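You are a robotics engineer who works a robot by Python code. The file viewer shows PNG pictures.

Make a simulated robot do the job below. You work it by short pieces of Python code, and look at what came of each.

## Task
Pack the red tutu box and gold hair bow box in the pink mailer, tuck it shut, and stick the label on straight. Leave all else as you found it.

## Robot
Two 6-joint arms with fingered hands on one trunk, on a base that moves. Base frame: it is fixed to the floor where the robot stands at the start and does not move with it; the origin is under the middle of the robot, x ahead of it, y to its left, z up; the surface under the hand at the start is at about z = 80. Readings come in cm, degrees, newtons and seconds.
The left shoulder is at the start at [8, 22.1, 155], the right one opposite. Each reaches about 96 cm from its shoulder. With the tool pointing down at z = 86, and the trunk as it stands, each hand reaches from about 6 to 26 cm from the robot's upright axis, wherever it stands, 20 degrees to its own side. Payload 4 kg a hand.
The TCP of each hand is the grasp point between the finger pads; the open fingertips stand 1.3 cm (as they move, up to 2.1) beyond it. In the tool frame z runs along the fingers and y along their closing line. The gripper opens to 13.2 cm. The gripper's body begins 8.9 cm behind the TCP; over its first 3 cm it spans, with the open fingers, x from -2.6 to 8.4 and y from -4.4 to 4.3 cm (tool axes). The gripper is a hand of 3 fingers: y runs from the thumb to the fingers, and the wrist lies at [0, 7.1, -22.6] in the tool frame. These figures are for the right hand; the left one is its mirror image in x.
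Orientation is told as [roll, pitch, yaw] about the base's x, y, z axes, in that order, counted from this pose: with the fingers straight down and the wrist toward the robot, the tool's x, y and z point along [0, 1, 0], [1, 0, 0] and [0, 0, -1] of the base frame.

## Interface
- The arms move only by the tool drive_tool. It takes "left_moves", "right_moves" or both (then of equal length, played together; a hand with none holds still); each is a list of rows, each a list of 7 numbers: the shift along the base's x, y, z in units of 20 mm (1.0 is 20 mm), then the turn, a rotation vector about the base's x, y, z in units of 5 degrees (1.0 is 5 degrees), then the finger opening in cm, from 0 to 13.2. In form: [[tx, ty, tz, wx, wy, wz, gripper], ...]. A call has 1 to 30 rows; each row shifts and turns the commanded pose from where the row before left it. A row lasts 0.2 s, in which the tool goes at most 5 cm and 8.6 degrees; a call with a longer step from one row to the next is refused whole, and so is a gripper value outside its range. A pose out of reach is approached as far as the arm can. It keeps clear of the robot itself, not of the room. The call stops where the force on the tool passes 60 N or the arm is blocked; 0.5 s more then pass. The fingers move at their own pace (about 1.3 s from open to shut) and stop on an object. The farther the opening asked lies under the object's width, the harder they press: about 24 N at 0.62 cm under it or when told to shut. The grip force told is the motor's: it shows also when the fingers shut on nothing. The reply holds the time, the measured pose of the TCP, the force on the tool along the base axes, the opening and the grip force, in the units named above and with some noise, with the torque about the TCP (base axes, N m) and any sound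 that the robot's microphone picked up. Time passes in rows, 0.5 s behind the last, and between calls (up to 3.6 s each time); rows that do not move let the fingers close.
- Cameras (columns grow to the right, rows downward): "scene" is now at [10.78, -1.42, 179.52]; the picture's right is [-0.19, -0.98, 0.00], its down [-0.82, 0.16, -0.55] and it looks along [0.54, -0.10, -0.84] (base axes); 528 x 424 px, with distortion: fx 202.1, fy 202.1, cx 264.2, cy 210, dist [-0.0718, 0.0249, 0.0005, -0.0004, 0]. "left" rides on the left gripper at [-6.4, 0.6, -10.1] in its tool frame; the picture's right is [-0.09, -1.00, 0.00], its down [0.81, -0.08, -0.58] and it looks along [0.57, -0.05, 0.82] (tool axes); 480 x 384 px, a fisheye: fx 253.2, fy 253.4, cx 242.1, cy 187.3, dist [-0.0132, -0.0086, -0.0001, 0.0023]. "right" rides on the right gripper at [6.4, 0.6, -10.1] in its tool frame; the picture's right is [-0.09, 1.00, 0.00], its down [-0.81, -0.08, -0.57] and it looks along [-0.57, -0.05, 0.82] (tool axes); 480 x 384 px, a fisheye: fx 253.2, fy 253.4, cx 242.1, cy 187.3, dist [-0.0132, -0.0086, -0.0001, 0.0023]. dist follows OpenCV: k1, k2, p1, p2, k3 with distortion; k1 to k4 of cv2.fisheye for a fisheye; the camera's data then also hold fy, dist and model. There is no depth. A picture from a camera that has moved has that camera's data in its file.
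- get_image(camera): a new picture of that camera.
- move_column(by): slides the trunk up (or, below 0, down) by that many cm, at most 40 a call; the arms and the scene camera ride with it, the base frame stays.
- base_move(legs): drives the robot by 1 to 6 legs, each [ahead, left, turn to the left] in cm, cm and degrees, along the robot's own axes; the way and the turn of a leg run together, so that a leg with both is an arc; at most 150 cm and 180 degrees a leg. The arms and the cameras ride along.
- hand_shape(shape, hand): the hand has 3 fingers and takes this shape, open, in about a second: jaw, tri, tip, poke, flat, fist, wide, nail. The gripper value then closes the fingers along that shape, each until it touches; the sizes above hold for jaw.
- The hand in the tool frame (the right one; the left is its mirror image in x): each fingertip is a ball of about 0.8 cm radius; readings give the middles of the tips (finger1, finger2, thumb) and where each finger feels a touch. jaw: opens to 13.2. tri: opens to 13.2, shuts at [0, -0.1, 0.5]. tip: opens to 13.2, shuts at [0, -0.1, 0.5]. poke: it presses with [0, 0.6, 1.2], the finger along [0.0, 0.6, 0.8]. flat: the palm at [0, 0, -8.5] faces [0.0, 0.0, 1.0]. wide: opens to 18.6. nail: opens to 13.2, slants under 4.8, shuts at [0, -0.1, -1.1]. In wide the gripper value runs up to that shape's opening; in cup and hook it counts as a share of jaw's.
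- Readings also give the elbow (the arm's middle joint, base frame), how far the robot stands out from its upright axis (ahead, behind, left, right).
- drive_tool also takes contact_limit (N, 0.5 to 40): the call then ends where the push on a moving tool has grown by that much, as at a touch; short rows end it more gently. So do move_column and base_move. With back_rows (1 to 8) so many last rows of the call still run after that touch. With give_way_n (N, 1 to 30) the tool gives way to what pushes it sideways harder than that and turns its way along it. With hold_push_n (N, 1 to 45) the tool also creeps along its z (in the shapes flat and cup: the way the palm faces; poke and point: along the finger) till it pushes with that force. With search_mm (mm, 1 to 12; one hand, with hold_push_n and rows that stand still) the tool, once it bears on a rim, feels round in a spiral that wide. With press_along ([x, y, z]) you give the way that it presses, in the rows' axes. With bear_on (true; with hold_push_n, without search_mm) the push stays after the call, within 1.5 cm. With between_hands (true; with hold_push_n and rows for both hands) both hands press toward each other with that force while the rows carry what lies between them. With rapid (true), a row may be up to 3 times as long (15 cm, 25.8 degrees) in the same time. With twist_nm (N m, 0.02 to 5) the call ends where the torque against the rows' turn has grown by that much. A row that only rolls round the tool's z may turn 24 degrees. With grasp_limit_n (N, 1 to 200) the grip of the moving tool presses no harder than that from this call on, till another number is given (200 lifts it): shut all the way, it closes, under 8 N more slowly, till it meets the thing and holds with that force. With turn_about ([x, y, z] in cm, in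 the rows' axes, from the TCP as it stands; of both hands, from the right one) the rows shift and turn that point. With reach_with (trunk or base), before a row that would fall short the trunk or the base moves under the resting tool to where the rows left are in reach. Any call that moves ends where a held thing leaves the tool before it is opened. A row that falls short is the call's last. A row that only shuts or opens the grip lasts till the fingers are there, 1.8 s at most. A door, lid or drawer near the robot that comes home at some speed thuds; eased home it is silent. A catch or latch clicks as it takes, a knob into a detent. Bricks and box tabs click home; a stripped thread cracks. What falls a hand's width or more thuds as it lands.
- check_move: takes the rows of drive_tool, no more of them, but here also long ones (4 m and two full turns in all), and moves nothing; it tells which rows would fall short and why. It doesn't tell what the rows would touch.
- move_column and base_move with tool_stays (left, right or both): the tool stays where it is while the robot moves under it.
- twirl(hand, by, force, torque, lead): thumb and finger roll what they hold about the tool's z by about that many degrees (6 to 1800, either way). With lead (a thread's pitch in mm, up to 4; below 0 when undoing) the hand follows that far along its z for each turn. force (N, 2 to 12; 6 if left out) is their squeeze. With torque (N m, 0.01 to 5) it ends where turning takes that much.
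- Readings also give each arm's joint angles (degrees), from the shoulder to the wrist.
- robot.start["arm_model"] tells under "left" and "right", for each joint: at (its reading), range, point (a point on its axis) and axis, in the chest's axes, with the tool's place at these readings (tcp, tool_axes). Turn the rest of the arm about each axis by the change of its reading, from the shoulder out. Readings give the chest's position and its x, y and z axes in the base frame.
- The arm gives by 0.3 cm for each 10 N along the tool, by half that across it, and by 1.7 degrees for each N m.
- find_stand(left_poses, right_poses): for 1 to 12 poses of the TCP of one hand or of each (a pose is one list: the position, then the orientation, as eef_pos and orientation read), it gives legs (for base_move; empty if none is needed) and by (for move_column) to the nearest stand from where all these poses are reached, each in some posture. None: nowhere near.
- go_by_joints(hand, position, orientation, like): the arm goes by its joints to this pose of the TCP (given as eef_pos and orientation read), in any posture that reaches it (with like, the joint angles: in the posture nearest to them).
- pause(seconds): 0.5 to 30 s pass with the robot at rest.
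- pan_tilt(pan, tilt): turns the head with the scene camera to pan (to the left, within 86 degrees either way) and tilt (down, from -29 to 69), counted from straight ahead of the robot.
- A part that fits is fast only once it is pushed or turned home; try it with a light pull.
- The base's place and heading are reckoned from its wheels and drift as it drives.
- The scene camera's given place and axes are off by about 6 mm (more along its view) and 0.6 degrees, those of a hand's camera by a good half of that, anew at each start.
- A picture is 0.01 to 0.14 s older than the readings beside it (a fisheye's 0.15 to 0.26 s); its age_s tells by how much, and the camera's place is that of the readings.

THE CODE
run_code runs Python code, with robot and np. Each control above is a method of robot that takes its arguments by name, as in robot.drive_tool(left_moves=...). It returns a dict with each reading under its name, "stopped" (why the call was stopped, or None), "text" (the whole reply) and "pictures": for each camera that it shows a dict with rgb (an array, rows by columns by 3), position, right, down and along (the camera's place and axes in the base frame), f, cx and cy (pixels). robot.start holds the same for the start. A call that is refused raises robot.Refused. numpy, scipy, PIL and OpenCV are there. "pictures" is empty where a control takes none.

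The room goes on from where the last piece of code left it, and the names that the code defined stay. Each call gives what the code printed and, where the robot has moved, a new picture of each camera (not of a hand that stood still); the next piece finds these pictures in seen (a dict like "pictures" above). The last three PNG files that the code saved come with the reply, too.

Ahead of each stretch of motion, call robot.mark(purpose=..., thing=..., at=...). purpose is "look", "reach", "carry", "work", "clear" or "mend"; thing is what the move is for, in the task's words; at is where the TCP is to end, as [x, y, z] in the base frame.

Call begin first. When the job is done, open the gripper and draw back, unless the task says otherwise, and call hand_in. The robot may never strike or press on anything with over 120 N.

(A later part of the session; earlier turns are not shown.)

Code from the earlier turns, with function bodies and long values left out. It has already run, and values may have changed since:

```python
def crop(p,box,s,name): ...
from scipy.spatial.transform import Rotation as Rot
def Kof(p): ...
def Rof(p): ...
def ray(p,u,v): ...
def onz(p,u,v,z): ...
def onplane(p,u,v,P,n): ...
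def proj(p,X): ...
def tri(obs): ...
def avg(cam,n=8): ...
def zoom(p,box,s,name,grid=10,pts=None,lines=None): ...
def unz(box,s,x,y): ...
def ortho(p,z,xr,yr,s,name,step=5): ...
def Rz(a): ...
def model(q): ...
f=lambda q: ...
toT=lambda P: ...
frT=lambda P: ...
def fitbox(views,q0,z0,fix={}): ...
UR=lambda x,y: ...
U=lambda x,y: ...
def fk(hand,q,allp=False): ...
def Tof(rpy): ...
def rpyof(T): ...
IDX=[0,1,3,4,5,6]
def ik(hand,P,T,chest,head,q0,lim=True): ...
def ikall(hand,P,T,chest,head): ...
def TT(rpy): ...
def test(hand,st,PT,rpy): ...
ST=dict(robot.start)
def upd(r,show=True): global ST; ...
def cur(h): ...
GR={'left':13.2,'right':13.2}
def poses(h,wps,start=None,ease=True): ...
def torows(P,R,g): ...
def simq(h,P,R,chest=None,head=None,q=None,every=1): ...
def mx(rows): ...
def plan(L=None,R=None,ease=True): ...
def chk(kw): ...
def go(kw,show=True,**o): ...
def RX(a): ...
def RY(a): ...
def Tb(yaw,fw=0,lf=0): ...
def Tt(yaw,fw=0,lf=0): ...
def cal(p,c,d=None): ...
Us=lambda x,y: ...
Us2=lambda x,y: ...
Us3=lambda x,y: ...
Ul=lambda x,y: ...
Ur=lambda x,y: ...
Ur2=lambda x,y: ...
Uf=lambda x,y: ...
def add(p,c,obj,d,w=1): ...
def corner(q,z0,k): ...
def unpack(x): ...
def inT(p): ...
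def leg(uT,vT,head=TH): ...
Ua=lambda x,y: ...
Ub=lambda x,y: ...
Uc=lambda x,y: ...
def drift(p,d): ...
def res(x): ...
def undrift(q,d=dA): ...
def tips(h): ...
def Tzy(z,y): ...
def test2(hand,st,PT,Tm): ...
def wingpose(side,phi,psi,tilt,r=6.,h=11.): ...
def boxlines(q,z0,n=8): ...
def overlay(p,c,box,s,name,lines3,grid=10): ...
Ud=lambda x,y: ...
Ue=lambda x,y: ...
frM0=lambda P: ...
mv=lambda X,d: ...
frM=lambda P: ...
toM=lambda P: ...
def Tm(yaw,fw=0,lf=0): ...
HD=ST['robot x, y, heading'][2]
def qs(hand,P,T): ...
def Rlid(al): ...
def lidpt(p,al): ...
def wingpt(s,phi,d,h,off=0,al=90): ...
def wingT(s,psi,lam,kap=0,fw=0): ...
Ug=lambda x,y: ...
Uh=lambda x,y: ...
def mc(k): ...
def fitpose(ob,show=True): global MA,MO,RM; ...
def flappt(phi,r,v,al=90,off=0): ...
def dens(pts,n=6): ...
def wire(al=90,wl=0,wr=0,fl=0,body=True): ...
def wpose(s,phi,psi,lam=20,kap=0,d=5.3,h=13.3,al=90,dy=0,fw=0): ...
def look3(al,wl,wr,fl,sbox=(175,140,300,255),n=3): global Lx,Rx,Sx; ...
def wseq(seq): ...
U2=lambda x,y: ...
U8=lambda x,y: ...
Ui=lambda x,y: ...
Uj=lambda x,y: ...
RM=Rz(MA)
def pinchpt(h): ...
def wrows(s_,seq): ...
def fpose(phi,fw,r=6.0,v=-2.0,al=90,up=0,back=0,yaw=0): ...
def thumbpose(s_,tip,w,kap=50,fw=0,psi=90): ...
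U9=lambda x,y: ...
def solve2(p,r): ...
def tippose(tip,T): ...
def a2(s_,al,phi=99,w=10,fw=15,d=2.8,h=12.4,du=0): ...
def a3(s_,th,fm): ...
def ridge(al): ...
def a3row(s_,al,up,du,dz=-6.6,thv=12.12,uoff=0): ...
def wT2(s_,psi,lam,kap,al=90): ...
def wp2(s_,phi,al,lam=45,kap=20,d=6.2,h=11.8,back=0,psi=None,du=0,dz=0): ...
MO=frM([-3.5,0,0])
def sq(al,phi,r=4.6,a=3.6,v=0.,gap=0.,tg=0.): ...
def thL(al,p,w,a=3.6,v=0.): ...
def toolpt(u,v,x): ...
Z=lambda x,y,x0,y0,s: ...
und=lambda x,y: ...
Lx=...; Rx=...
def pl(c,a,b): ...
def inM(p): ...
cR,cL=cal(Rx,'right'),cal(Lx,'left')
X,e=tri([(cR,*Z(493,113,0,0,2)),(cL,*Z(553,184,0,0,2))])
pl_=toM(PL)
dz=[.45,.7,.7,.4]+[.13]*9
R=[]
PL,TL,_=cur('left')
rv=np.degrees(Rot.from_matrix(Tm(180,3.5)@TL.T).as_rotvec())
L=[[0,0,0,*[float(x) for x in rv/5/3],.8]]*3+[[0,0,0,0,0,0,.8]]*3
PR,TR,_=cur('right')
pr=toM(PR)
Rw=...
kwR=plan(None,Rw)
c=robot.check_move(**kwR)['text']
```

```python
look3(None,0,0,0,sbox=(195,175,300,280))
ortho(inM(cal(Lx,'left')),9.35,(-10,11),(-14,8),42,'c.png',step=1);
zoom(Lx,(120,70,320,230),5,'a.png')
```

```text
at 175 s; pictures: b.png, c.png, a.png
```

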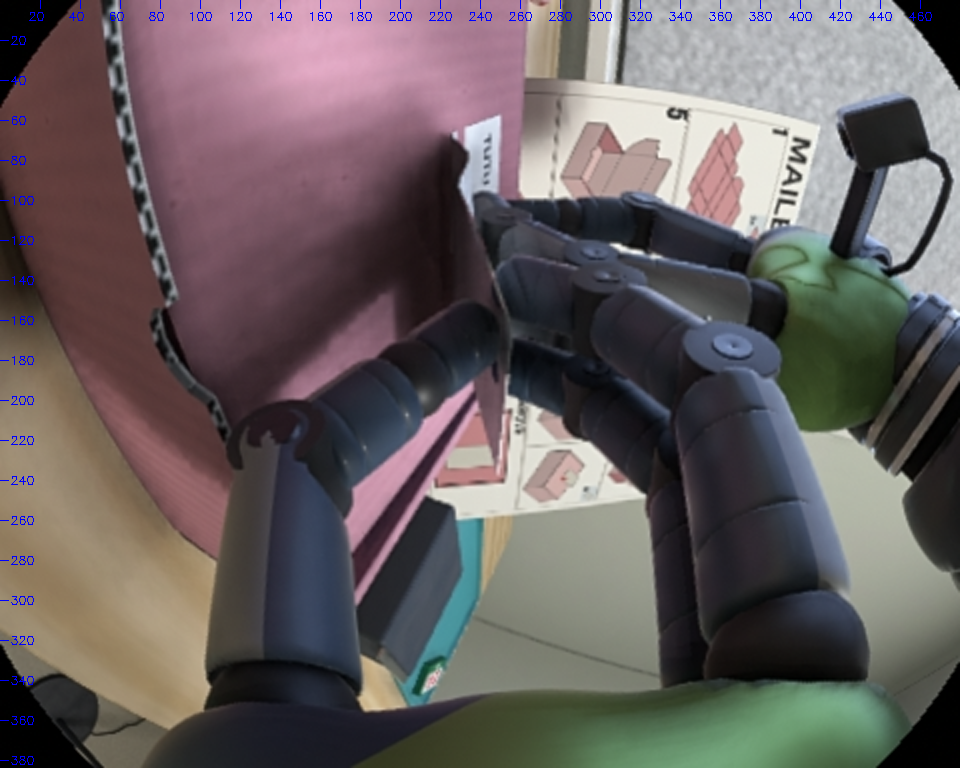

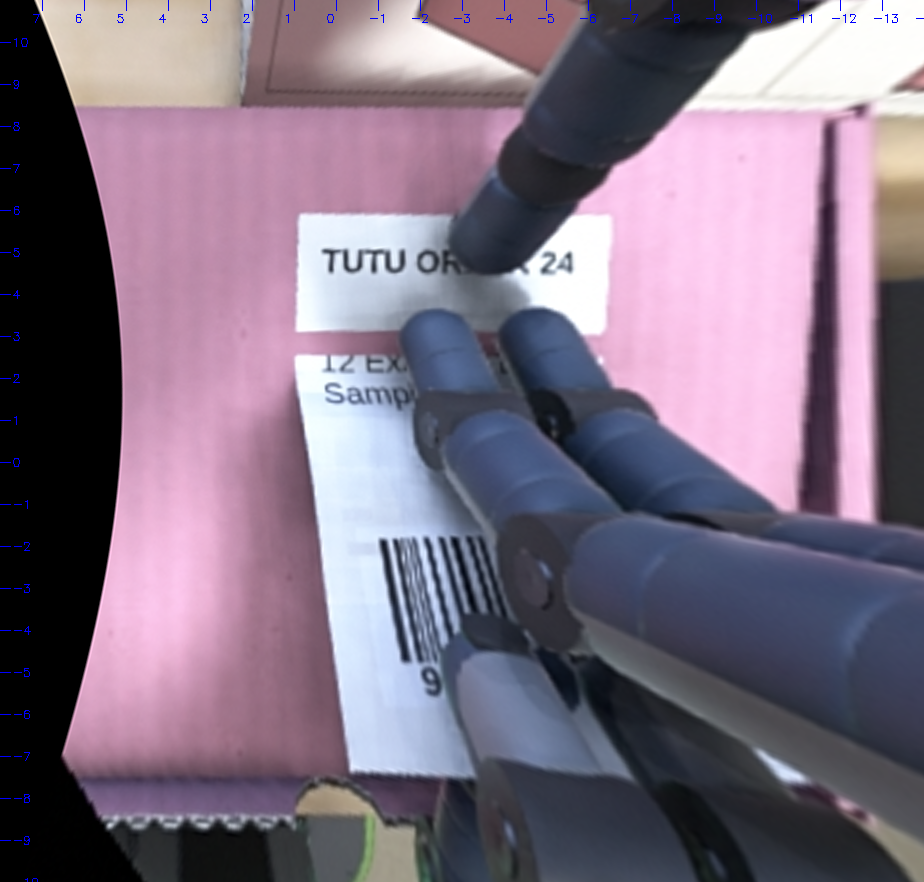

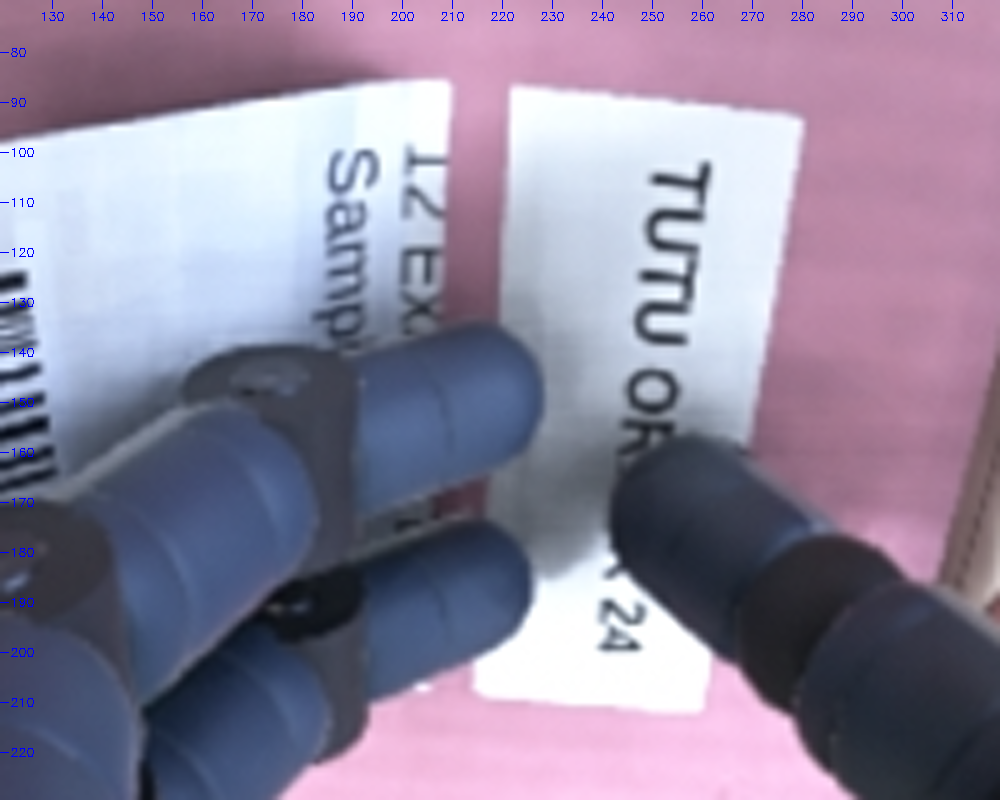

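```python
PR,TR,_=cur('right'); pr=toM(PR)
Rw=[(4,frM([pr[0]-3.4,pr[1]-.1,pr[2]+.25]),TR,1.7),(4,frM([-11.3,-2.6,11.2]),Tm(-1.5,66),1.7),(5,frM([-10.85,-2.65,6.4]),Tm(0,67),1.7)]
GR['right']=1.7; kwR=plan(None,Rw); GR['right']=0
kwR['right_moves']=[[0,0,0,0,0,0,1.7]]+kwR['right_moves']
robot.mark(purpose='clear',thing='label',at=list(map(float,Rw[-1][1])))
r=go(kwR)
print(toM(tips('left')),toM(tips('right')))
look3(None,0,0,0,sbox=(195,175,300,280))
ortho(inM(cal(Lx,'left')),9.3,(-13,11),(-14,8),40,'c.png',step=1);
```

```text
t 179.4 stopped: None
  left T [73.62 26.64 90.52] rpyT [   0.1    3.5 -179.5] F [-0.39 -0.07  9.  ] w 0.8 g 0.1 q [ -24.   32.   46.  -26.  -39. -141.]
  right T [58.67 26.72 86.45] rpyT [  0.  -67.2   0.6] F [0.08 0.12 0.2 ] w 1.72 g 0.0 q [-40.  -1.  73. -22. -51.  50.]
  left_still pressing with: 9 | left_touch: [[-1.18, 0.82, 1.35], [1.08, 0.93, 1.41], [-0.08, -1.13, 1.44]] | right joints allow a turn about the tool's z of: [60.0, -140.0] | robot x, y, heading: [10.82, 25.92, -9.7] | chest position: [10.99, 25.5, 153.79]
[[ 3.08 -1.74  9.99]
 [ 3.09 -4.11 10.08]
 [ 5.19 -2.9  10.38]] [[ -9.75  -1.42   7.99]
 [ -9.75  -3.75   7.91]
 [-11.21  -2.58   4.84]]
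at 180 s; pictures: scene, right, a.png, b.png, c.png
```

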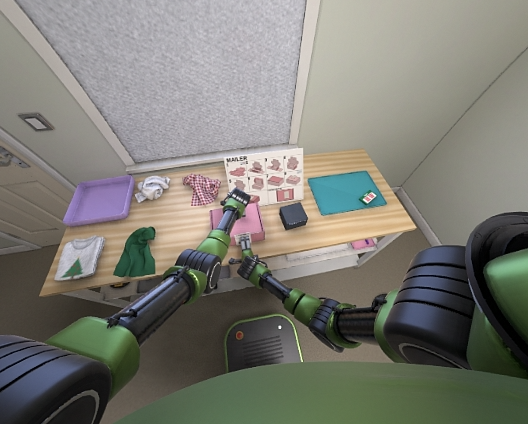

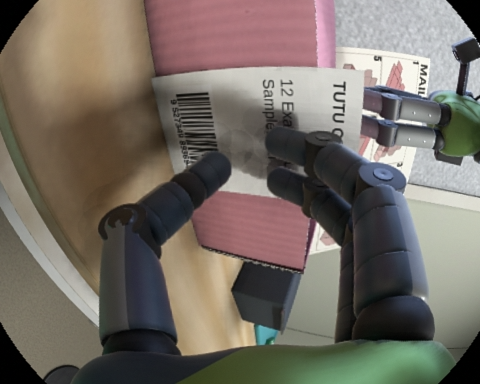

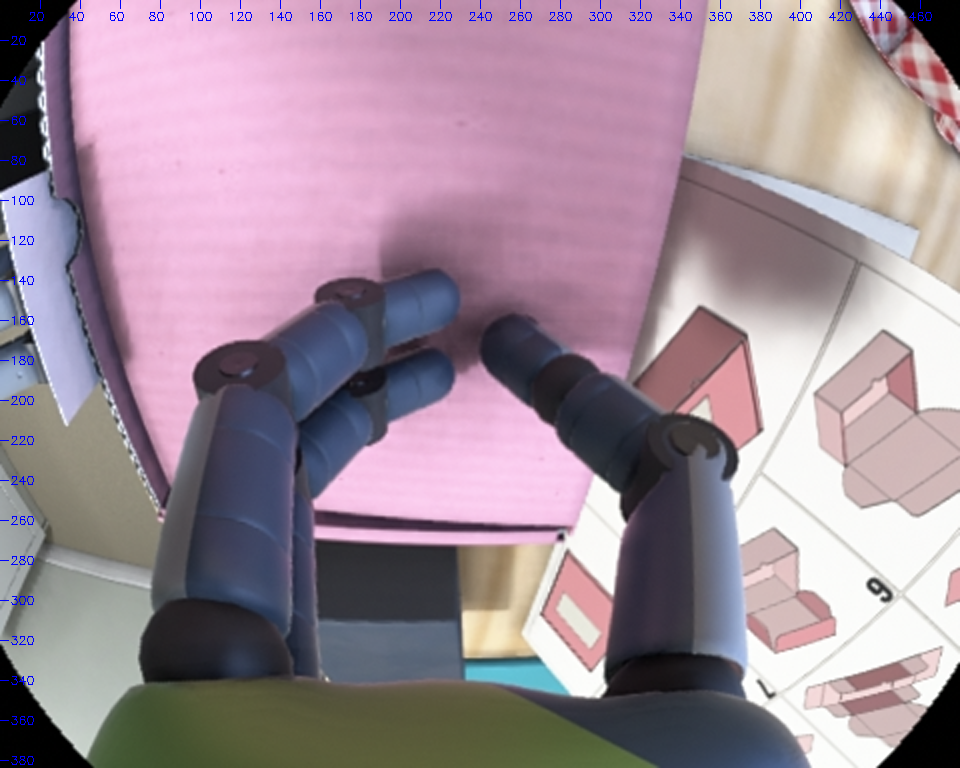

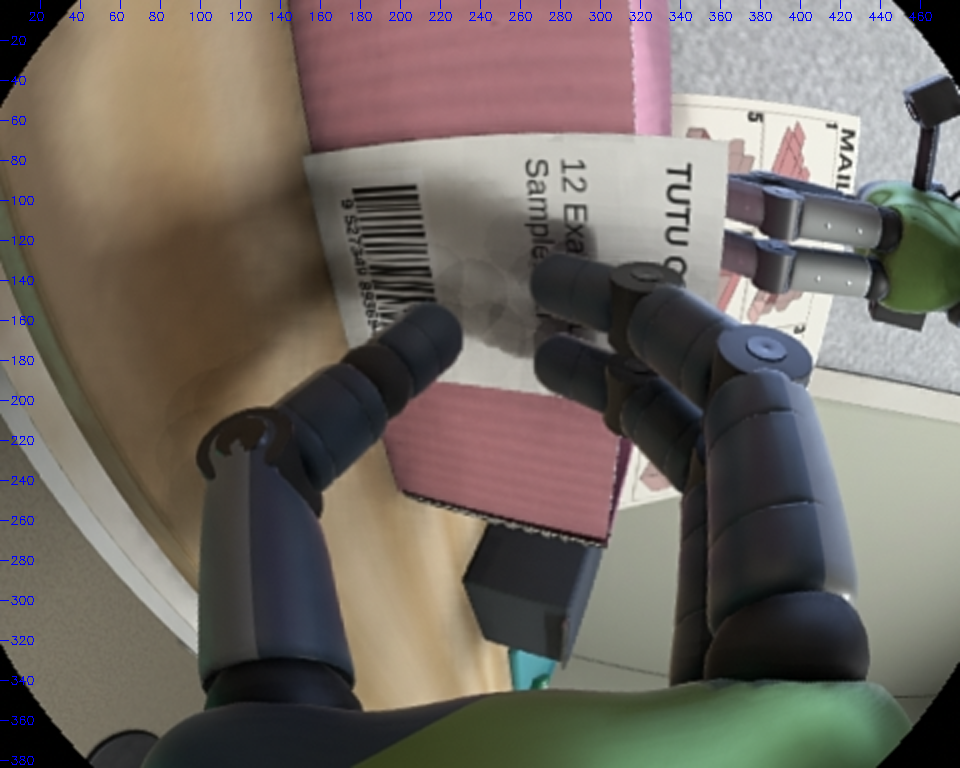

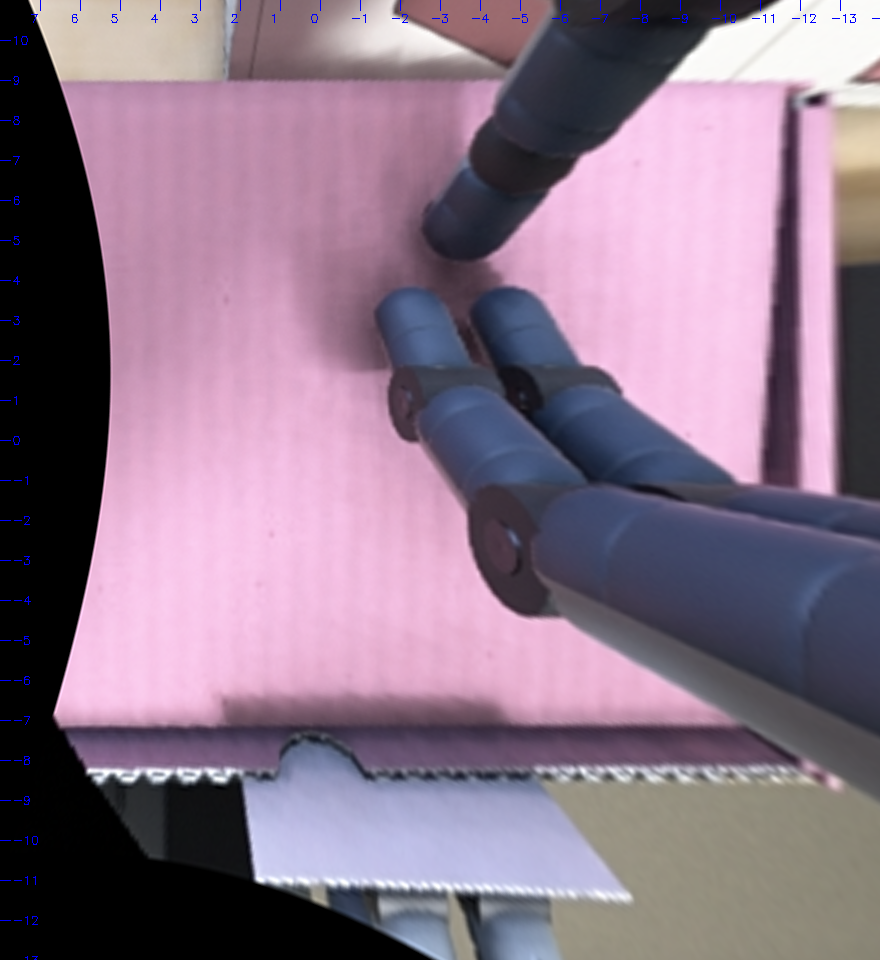

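```python
print(r['text'])
Rx=avg('right',8); Lx=avg('left',8); Sx=avg('scene',10)
zoom(Rx,(130,40,390,290),4,'a.png')
zoom(Lx,(0,60,110,280),4,'b.png')
zoom(Sx,(205,200,275,270),14,'c.png',grid=5)
```

```text
t: 179.4
left_eef_pos: [77.06, 13.85, 90.52]
left_orientation: [0.1, 3.5, 170.8]
left_wrist_force: [-0.4, 0.0, 9.0]
left_still pressing with: 9
left_wrist_torque: [-0.02, -0.05, -0.03]
left_width: 0.8
left_gripper_force: 0.1
left_shape: wide
left_fingertips: [[-1.19, 1.06, 0.58], [1.18, 1.03, 0.49], [-0.04, -1.07, 0.32]]
left_touch: [[-1.18, 0.82, 1.35], [1.08, 0.93, 1.41], [-0.08, -1.13, 1.44]]
left_joint angles: [-23.7, 31.5, 0.0, 45.7, -26.5, -39.4, -140.8]
left_elbow: [41.54, 33.16, 123.97]
right_eef_pos: [62.33, 16.45, 86.45]
right_orientation: [0.0, -67.2, -9.1]
right_wrist_force: [0.1, 0.1, 0.2]
right_wrist_torque: [0.02, 0.0, 0.0]
right_width: 1.72
right_gripper_force: 0.0
right_shape: jaw
right_fingertips: [[1.23, 1.74, 0.46], [-1.1, 1.67, 0.5], [0.06, -1.72, 0.34]]
right_joint angles: [-39.8, -1.4, 0.0, 72.6, -21.7, -51.4, 49.7]
right_elbow: [17.29, 3.98, 116.15]
right joints allow a turn about the tool's z of: [60.0, -140.0]
trunk travel left (down, up): [-79.2, 4.8]
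robot x, y, heading: [10.82, 25.92, -9.7]
stands out: [72.8, 29.0, 31.5, 32.2]
chest position: [10.99, 25.5, 153.79]
chest axes: [[0.9852, -0.1714, -0.0013], [0.1714, 0.9852, 0.0001], [0.0013, -0.0003, 1.0]]
head pan, tilt: [-10.9, 56.7]
at 180 s; pictures: a.png, b.png, c.png
```

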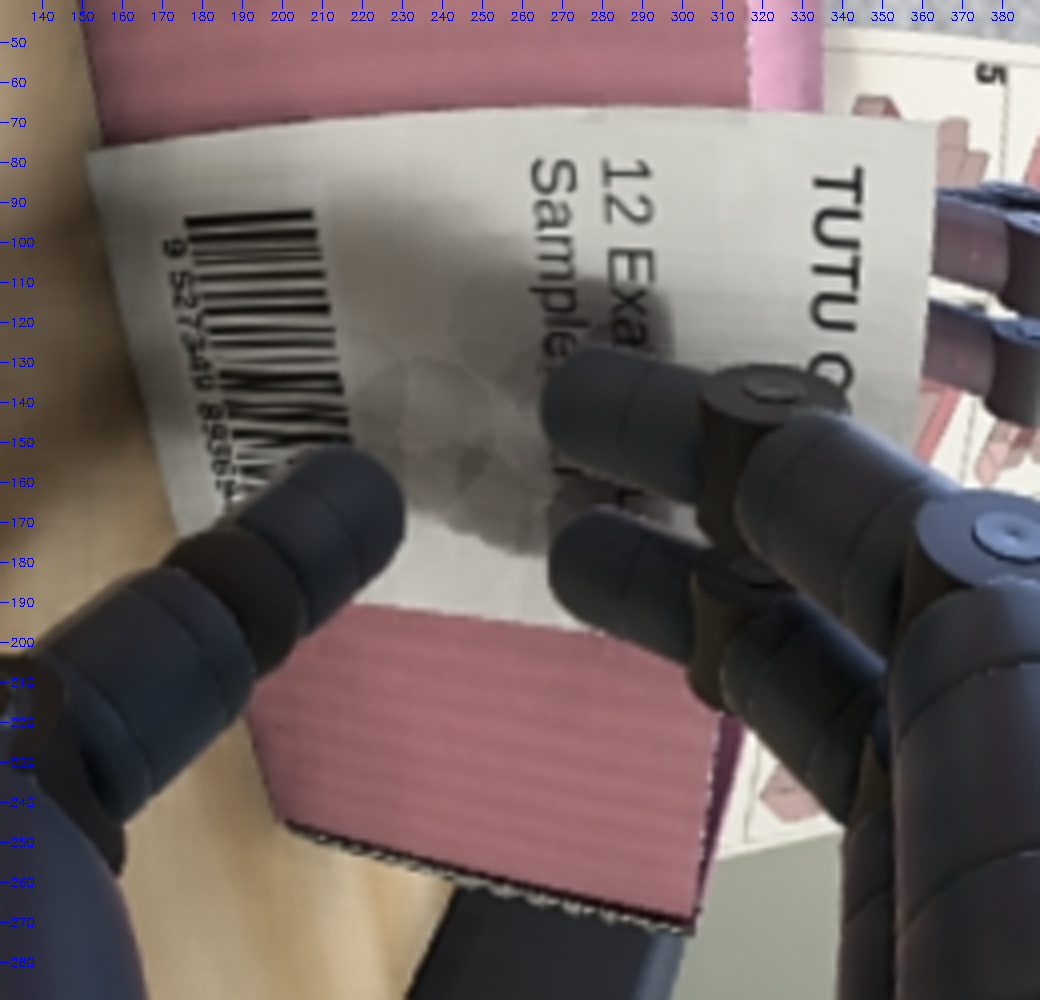

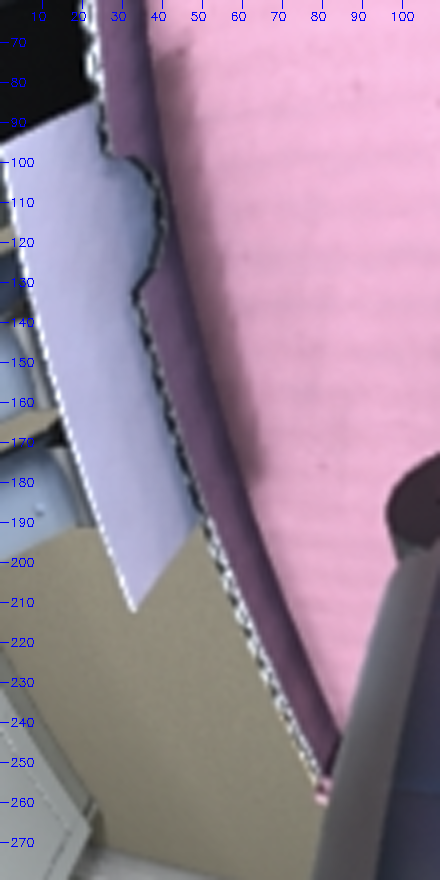

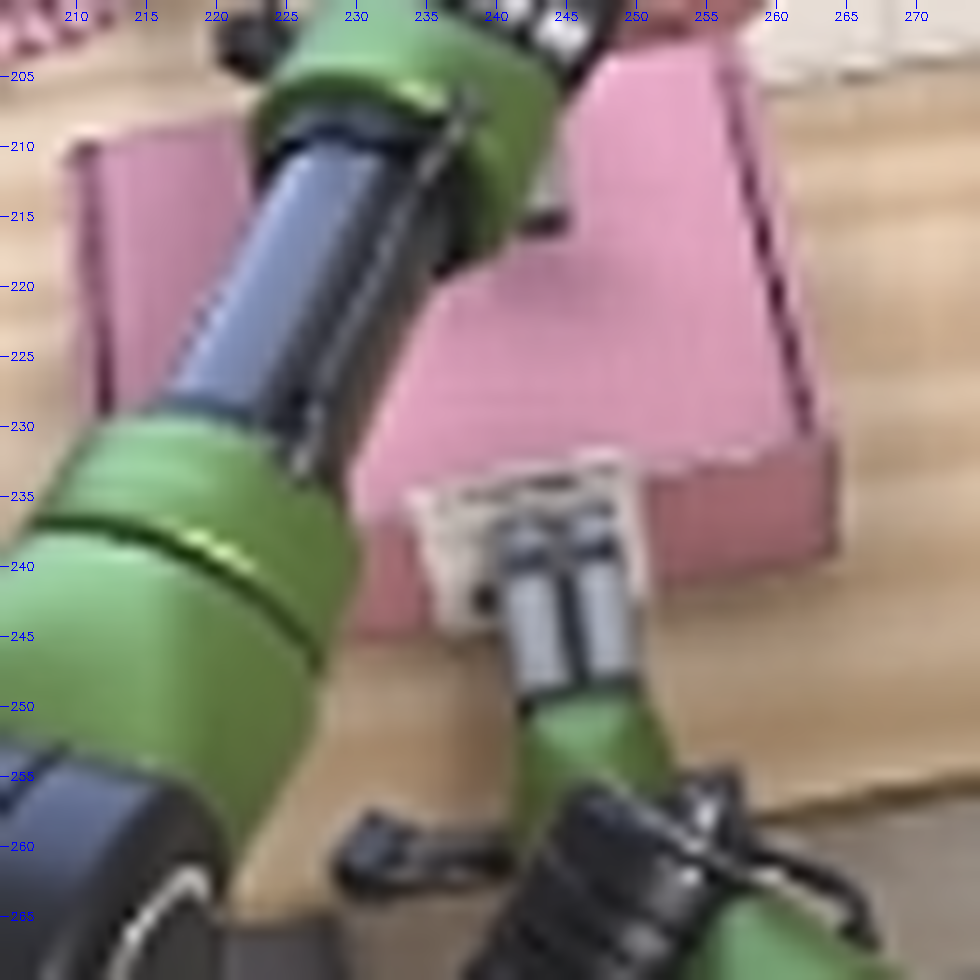

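```python
cR,cL,cS=cal(Rx,'right'),cal(Lx,'left'),cal(Sx,'scene')
zr=lambda x,y:Z(x,y,130,40,4); zl=lambda x,y:Z(x,y,0,60,4); zs=lambda x,y:Z(x,y,205,200,14)
for nm,o in [('top-left',[(cR,*zr(937,122)),(cL,*zl(0,147)),(cS,*zs(408,490))]),('top-right',[(cL,*zl(134,614)),(cS,*zs(632,452))]),('bottom-left',[(cR,*zr(87,153)),(cS,*zs(443,635))]),('wall ftr',[(cR,*zr(692,936)),(cL,*zl(320,800)),(cS,*zs(836,440))])]:
    X,e=tri(o); print(nm,toM(X),np.round(e,2),toM(tri(o[:2])[0]))
print('bottom-left on table',toM(onz(cR,*zr(87,153),MO[2])),'bottom edge',toM(onz(cR,*zr(177,530),MO[2])))
print('wall foot',[toM(onz(cR,*zr(*p),MO[2])) for p in [(83,5),(103,140),(250,725),(284,820)]])
print('right cam',toM(cR['position']),'left cam',toM(cL['position']))
for u in (-8.5,-8.8,-9.1):
    print(u,[toM(onplane(cR,*zr(*p),frM([u,0,0]),RM[:,0])) for p in [(937,122),(750,110),(500,108),(300,122),(87,153),(912,475),(360,605),(590,632)]])
```

```text
top-left [-8.65  1.97 11.37] [0.09 0.07 0.06] [-8.44  1.99 11.46]
top-right [-8.79 -5.69 11.46] [0.04 0.04] [-8.79 -5.69 11.46]
bottom-left [-9.59  1.96  1.09] [0.06 0.06] [-9.59  1.96  1.09]
wall ftr [ -8.52 -12.68   9.37] [0.13 0.07 0.15] [ -8.42 -12.63   9.43]
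bottom-left on table [-8.47  1.72  0.  ] bottom edge [-8.44 -4.94  0.  ]
wall foot [array([-7.97,  3.99,  0.  ]), array([-8.06,  1.82,  0.  ]), array([-7.97, -9.94,  0.  ]), array([ -7.8 , -13.03,   0.  ])]
right cam [-19.81   3.58  10.72] left cam [ 3.15  3.77 21.13]
-8.5 [array([-8.5 ,  1.99, 11.46]), array([-8.5 ,  1.93,  9.4 ]), array([-8.5 ,  1.89,  6.49]), array([-8.5 ,  1.83,  3.78]), array([-8.5 ,  1.73,  0.03]), array([-8.5 , -2.32, 11.57]), array([-8.5 , -5.83,  3.51]), array([-8.5 , -5.58,  7.35])]
-8.8 [array([-8.8 ,  2.03, 11.44]), array([-8.8 ,  1.97,  9.43]), array([-8.8 ,  1.93,  6.61]), array([-8.8 ,  1.88,  3.96]), array([-8.8 ,  1.78,  0.31]), array([-8.8 , -2.17, 11.54]), array([-8.8 , -5.58,  3.7 ]), array([-8.8 , -5.34,  7.44])]
-9.1 [array([-9.1 ,  2.07, 11.42]), array([-9.1 ,  2.02,  9.47]), array([-9.1 ,  1.98,  6.72]), array([-9.1 ,  1.92,  4.15]), array([-9.1 ,  1.82,  0.6 ]), array([-9.1 , -2.01, 11.52]), array([-9.1 , -5.33,  3.89]), array([-9.1 , -5.1 ,  7.53])]
at 180 s; pictures: none, as the robot has not moved
```

```python
for fw in (0,-15,-25,-35,-45):
    print(fw,qs('left',frM([4.6,-2.6,12.2]),Tm(180,fw)))
    for dz in (-10,-20):
        o=[np.round(q[IDX]).astype(int).tolist() for q in ikall('left',frM([4.6,-2.6,12.2]),Tm(180,fw),np.array(ST['chest position'])+[0,0,dz],HD)]
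        print('    trunk',dz,[q for q in o if q[4]<0])
for fw in (50,40,30,20):
    print('right',fw,qs('right',frM([-4,-2.6,10.3]),Tm(0,fw)),qs('right',frM([0,-2.6,10.3]),Tm(0,fw)))
print(toM(ST['chest position']))
# card extent
for nm,uv in [('tl',(223.3,156.8)),('tr',(302.5,147.5))]:
    pass
zoom(Sx,(200,135,320,215),8,'a.png')
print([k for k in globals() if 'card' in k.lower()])
```

```text
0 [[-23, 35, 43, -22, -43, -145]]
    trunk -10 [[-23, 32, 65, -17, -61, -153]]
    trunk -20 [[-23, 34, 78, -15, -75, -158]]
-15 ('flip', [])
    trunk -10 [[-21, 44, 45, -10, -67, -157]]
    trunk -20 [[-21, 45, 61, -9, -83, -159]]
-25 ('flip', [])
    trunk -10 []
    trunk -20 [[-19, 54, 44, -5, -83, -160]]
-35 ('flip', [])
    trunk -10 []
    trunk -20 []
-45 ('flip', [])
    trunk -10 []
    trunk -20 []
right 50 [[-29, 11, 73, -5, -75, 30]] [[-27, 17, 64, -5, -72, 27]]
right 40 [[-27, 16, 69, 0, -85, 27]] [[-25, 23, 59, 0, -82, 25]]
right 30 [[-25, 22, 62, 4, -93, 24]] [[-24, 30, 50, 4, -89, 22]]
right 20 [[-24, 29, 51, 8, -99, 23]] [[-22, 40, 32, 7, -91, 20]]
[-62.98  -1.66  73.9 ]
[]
at 180 s; pictures: a.png
```

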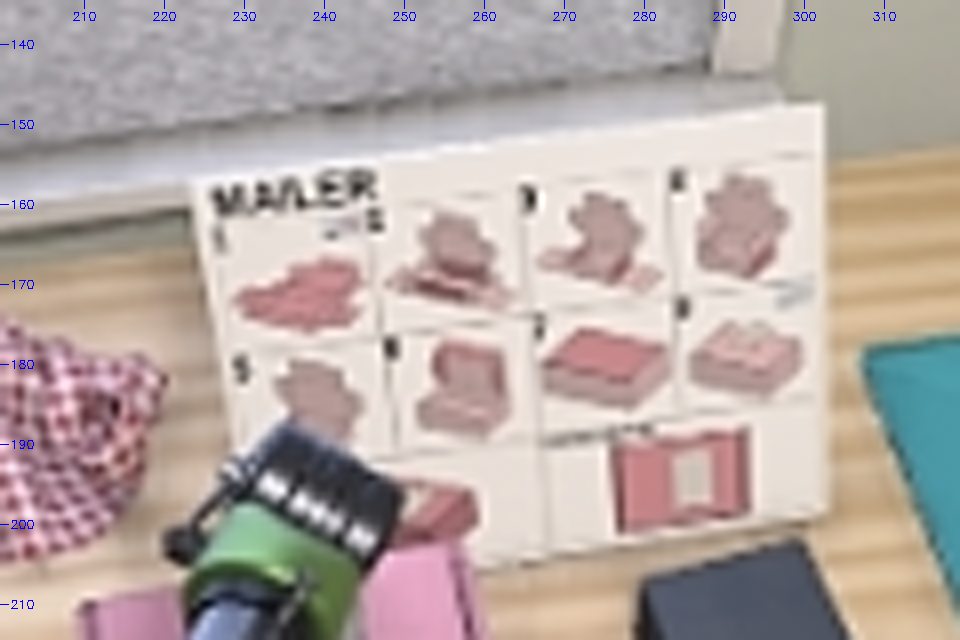

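```python
PL,TL,_=cur('left'); pl_=toM(PL)
Lw=[(4,frM([pl_[0]-1.0,-2.6,14.2]),Tm(180,2),1.2),(7,frM([-8.5,-1.9,14.0]),Tm(180,0),2.0)]
Rw=[(5,frM([-10.85,-2.5,4.6]),Tm(0,67),0.9),(6,frM([-10.7,-2.3,4.1]),Tm(0,66),0.4)]
kw=plan(Lw,Rw); print(mx(kw['left_moves']),mx(kw['right_moves']))
print([toM(p).tolist() for p in poses('left',Lw)[0]])
c=robot.check_move(**kw)['text']; print(c[:300])
if 'fall short' not in c:
    robot.mark(purpose='mend',thing='label',at=list(map(float,Lw[-1][1])))
    r=go(kw)
    print(toM(tips('left')),toM(tips('right')))
    look3(None,0,0,0,sbox=(195,175,300,280))
```

```text
(np.float64(2.45), np.float64(0.44)) (np.float64(0.52), np.float64(0.19))
[[4.09777092114863, -2.9320431332381496, 10.630910588949192], [4.07352196767097, -2.9096723718442754, 11.273664204072617], [3.922880206879542, -2.846367752392448, 12.467128433937049], [3.605859248773292, -2.7446487400773094, 13.613660764930586], [3.185566179922622, -2.624190601698284, 14.183022163804068], [2.5304612083744926, -2.500706540352104, 14.199535386102298], [1.3355076600273348, -2.3859926558064335, 14.194806245639683], [-0.343871112037897, -2.2763548778378526, 14.18055546262869], [-2.4420308442181278, -2.1677591255730917, 14.151519817570204], [-4.89332727291024, -2.056171318138883, 14.1024360909651], [-7.205550802785991, -1.9559559721605508, 14.041020823220123], [-8.499999999999996, -1.8999999999999995, 14.0]]
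every row is in reach
left fingertips at the last pose, as now bent (base frame): [[63.6, 18.3, 93.0], [63.1, 15.9, 93.0], [65.6, 16.8, 93.1]]
right fingertips at the last pose, as now bent (base frame): [[63.8, 17.7, 85.2], [63.4, 15.3, 85.2], [62.2, 16.8, 82.2]]
t 182.8 stopped: None
  left T [60.74 27.6  93.56] rpyT [  -0.1   -0.2 -179. ] F [-0.02  0.71 -0.2 ] w 1.97 g 0.1 q [ -29.   10.   84.  -22.  -60. -145.]
  right T [58.75 26.99 83.73] rpyT [  0.5 -66.    0.5] F [-0.61 -0.    0.8 ] w 0.68 g 6.3 q [-40.   1.  65. -22. -48.  50.]
  left joints allow a turn about the tool's z of: [20.0, -110.0] | right joints allow a turn about the tool's z of: [50.0, -100.0] | robot x, y, heading: [10.8, 25.91, -9.7] | chest position: [11.09, 25.48, 153.79]
[[-10.54  -0.67  13.14]
 [-10.45  -2.94  13.19]
 [ -6.81  -1.8   13.32]] [[ -9.94  -1.19   4.39]
 [ -9.98  -3.6    4.51]
 [-10.87  -2.39   2.88]]
at 183 s; pictures: scene, right, left, a.png, b.png, c.png
```

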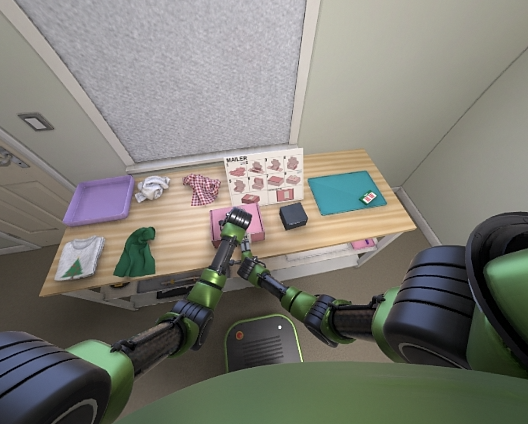

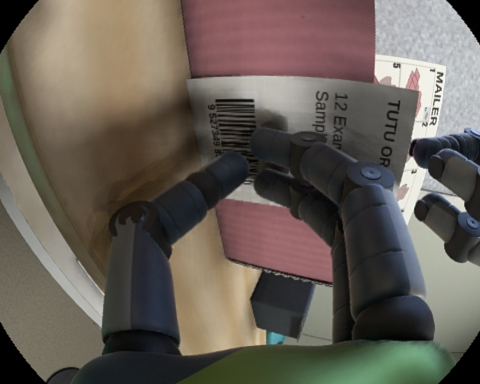

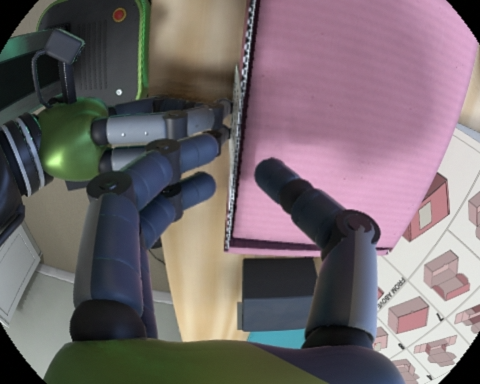

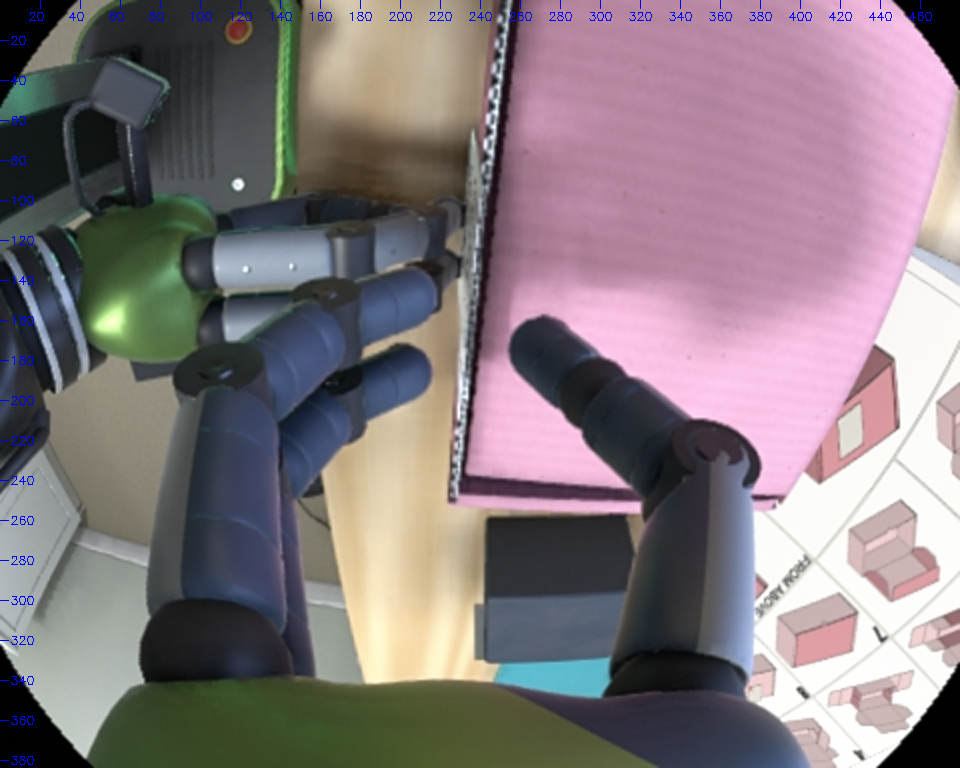

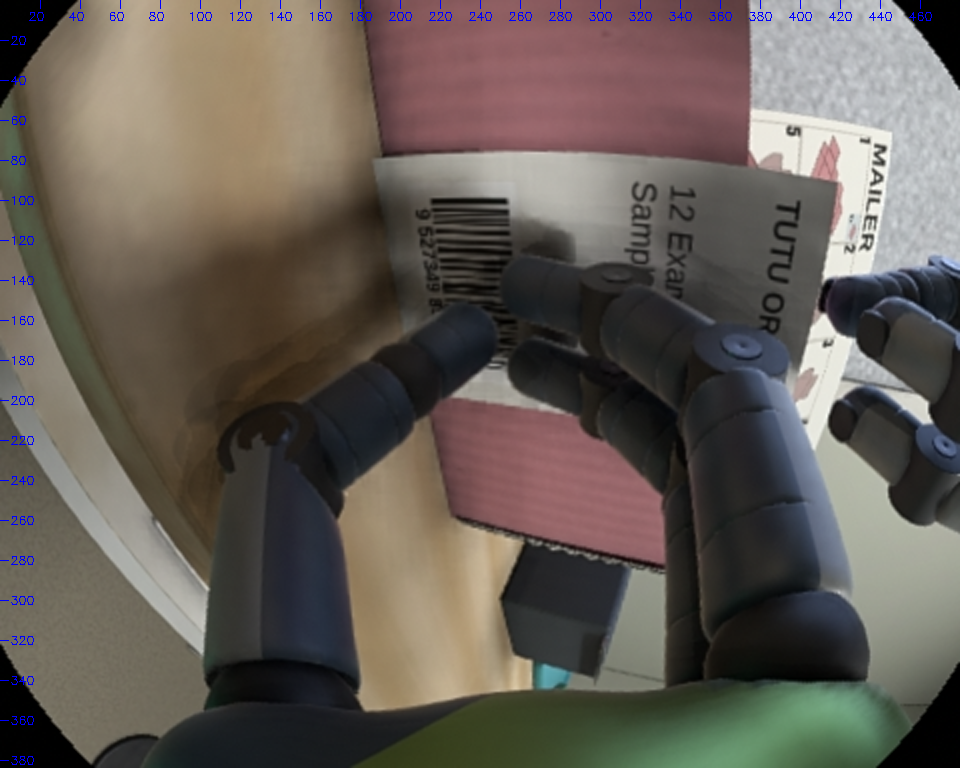

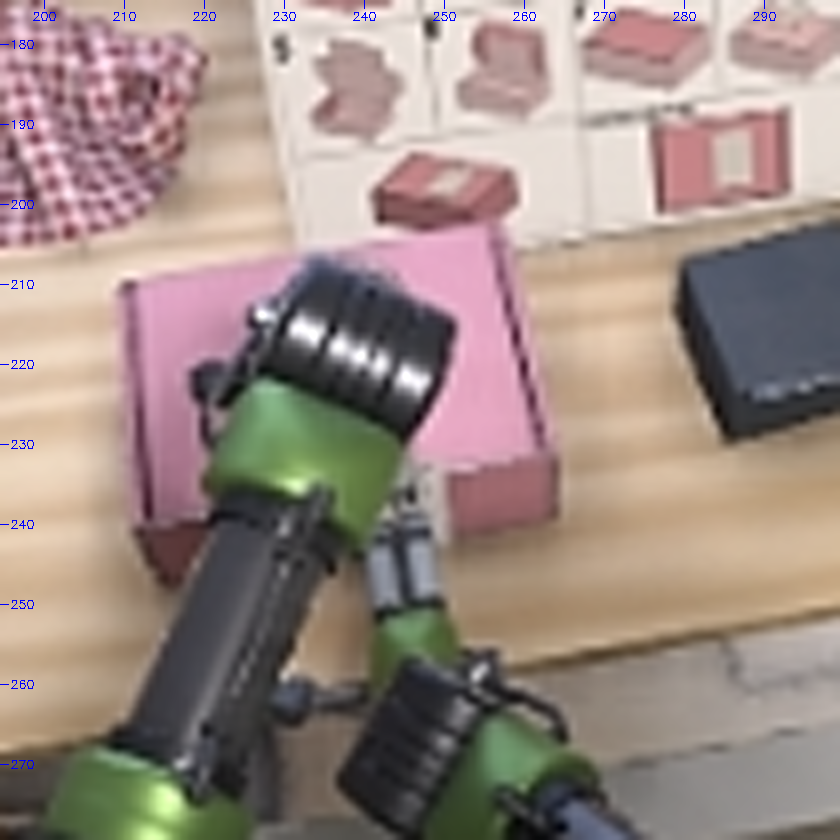

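```python
Lx=avg('left',6); Rx=avg('right',6)
zoom(Lx,(200,40,290,260),5,'a.png')
zoom(Rx,(340,60,480,260),5,'b.png')
print(ST['right_fingertips'],ST['right_width'])
```

```text
[[1.19, 0.84, 0.54], [-1.22, 0.93, 0.44], [-0.01, -0.92, 0.3]] 0.68
at 183 s; pictures: a.png, b.png
```

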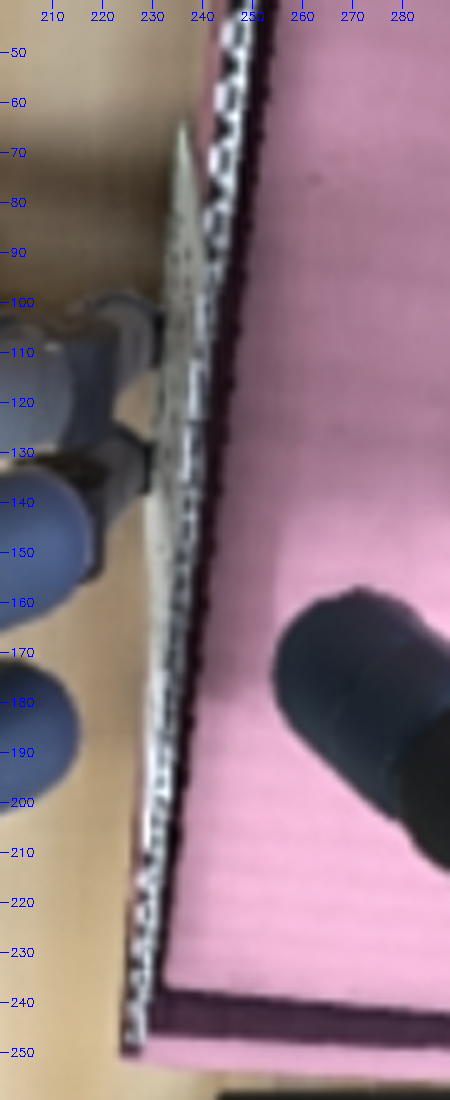

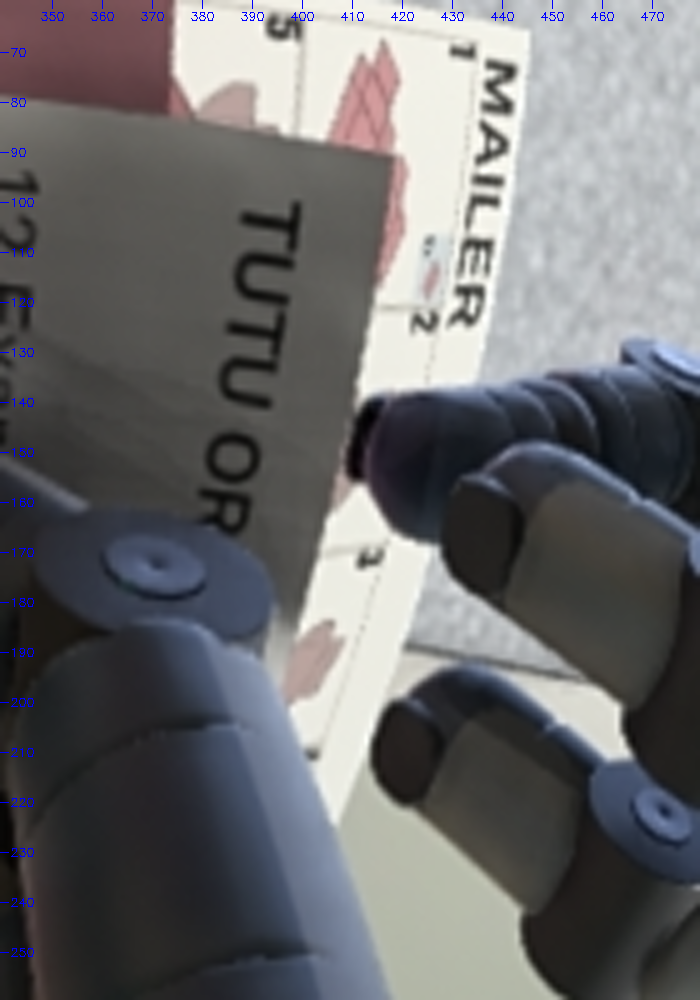

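```python
cR,cL=cal(Rx,'right'),cal(Lx,'left')
zl=lambda x,y:Z(x,y,200,40,5); zr=lambda x,y:Z(x,y,340,60,5)
X,e=tri([(cR,*zr(394,157)),(cL,*zl(183,122))]); print('tl',toM(X),e)
a=toM(onz(cL,*zl(183,122),MO[2]+11.45)); b=toM(onz(cL,*zl(148,842),MO[2]+11.45)); print(a,b)
print('wall',toM(onz(cL,*zl(232,60),MO[2]+9.4)),toM(onz(cL,*zl(135,1030),MO[2]+9.4)))
mid=(a+b)/2; yaw=np.degrees(np.arctan2(b[0]-a[0],a[1]-b[1])); print(mid,yaw, toM(cur('left')[0]))
Pg=frM([mid[0]-.05,mid[1],10.9])
Lw=[(5,Pg,Tm(180+yaw,0),1.4)]
kw=plan(Lw,None); kw['left_moves']+=[[0,0,0,0,0,0,0]]
if abs(mid[0]+8.66)<.5 and abs(yaw)<4:
    robot.mark(purpose='mend',thing='label',at=list(map(float,Pg)))
    r=go(kw,grasp_limit_n=4)
    print(toM(tips('left')),ST['left_fingertips'])
    look3(None,0,0,0,sbox=(195,175,300,280))
```

```text
tl [-9.27  2.53 11.04] [np.float64(0.5655956569239177), np.float64(0.5655956569239027)]
[-9.15  3.14 11.45] [-8.79 -5.81 11.45]
wall [-8.7   3.66  9.4 ] [ -8.68 -11.8    9.4 ]
[-8.97 -1.34 11.45] 2.3388565894703133 [-8.77 -1.79 13.67]
t 185.5 stopped: None
  left T [60.48 27.99 90.68] rpyT [   0.2    0.2 -177.1] F [ 0.54 -0.21 -0.3 ] w 0.0 g 3.7 q [ -29.   10.   79.  -24.  -56. -141.]
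  right T [58.72 26.99 83.74] rpyT [  0.5 -66.    0.5] F [-0.79  0.47  0.9 ] w 0.5 g 0.1 q [-40.   1.  65. -22. -48.  50.]
  left_touch: [[-1.09, -0.02, 0.51], [1.18, 0.05, 0.52], [0.07, -0.08, 0.36]] | left joints allow a turn about the tool's z of: [20.0, -320.0] | robot x, y, heading: [10.8, 25.91, -9.7] | chest position: [11.06, 25.5, 153.79]
[[-9.73 -0.23 10.29]
 [-9.54 -2.72 10.3 ]
 [-8.21 -1.38 10.36]] [[-1.19, 0.66, 0.49], [1.3, 0.56, 0.49], [0.01, -0.82, 0.43]]
at 186 s; pictures: scene, left, a.png, b.png, c.png
```

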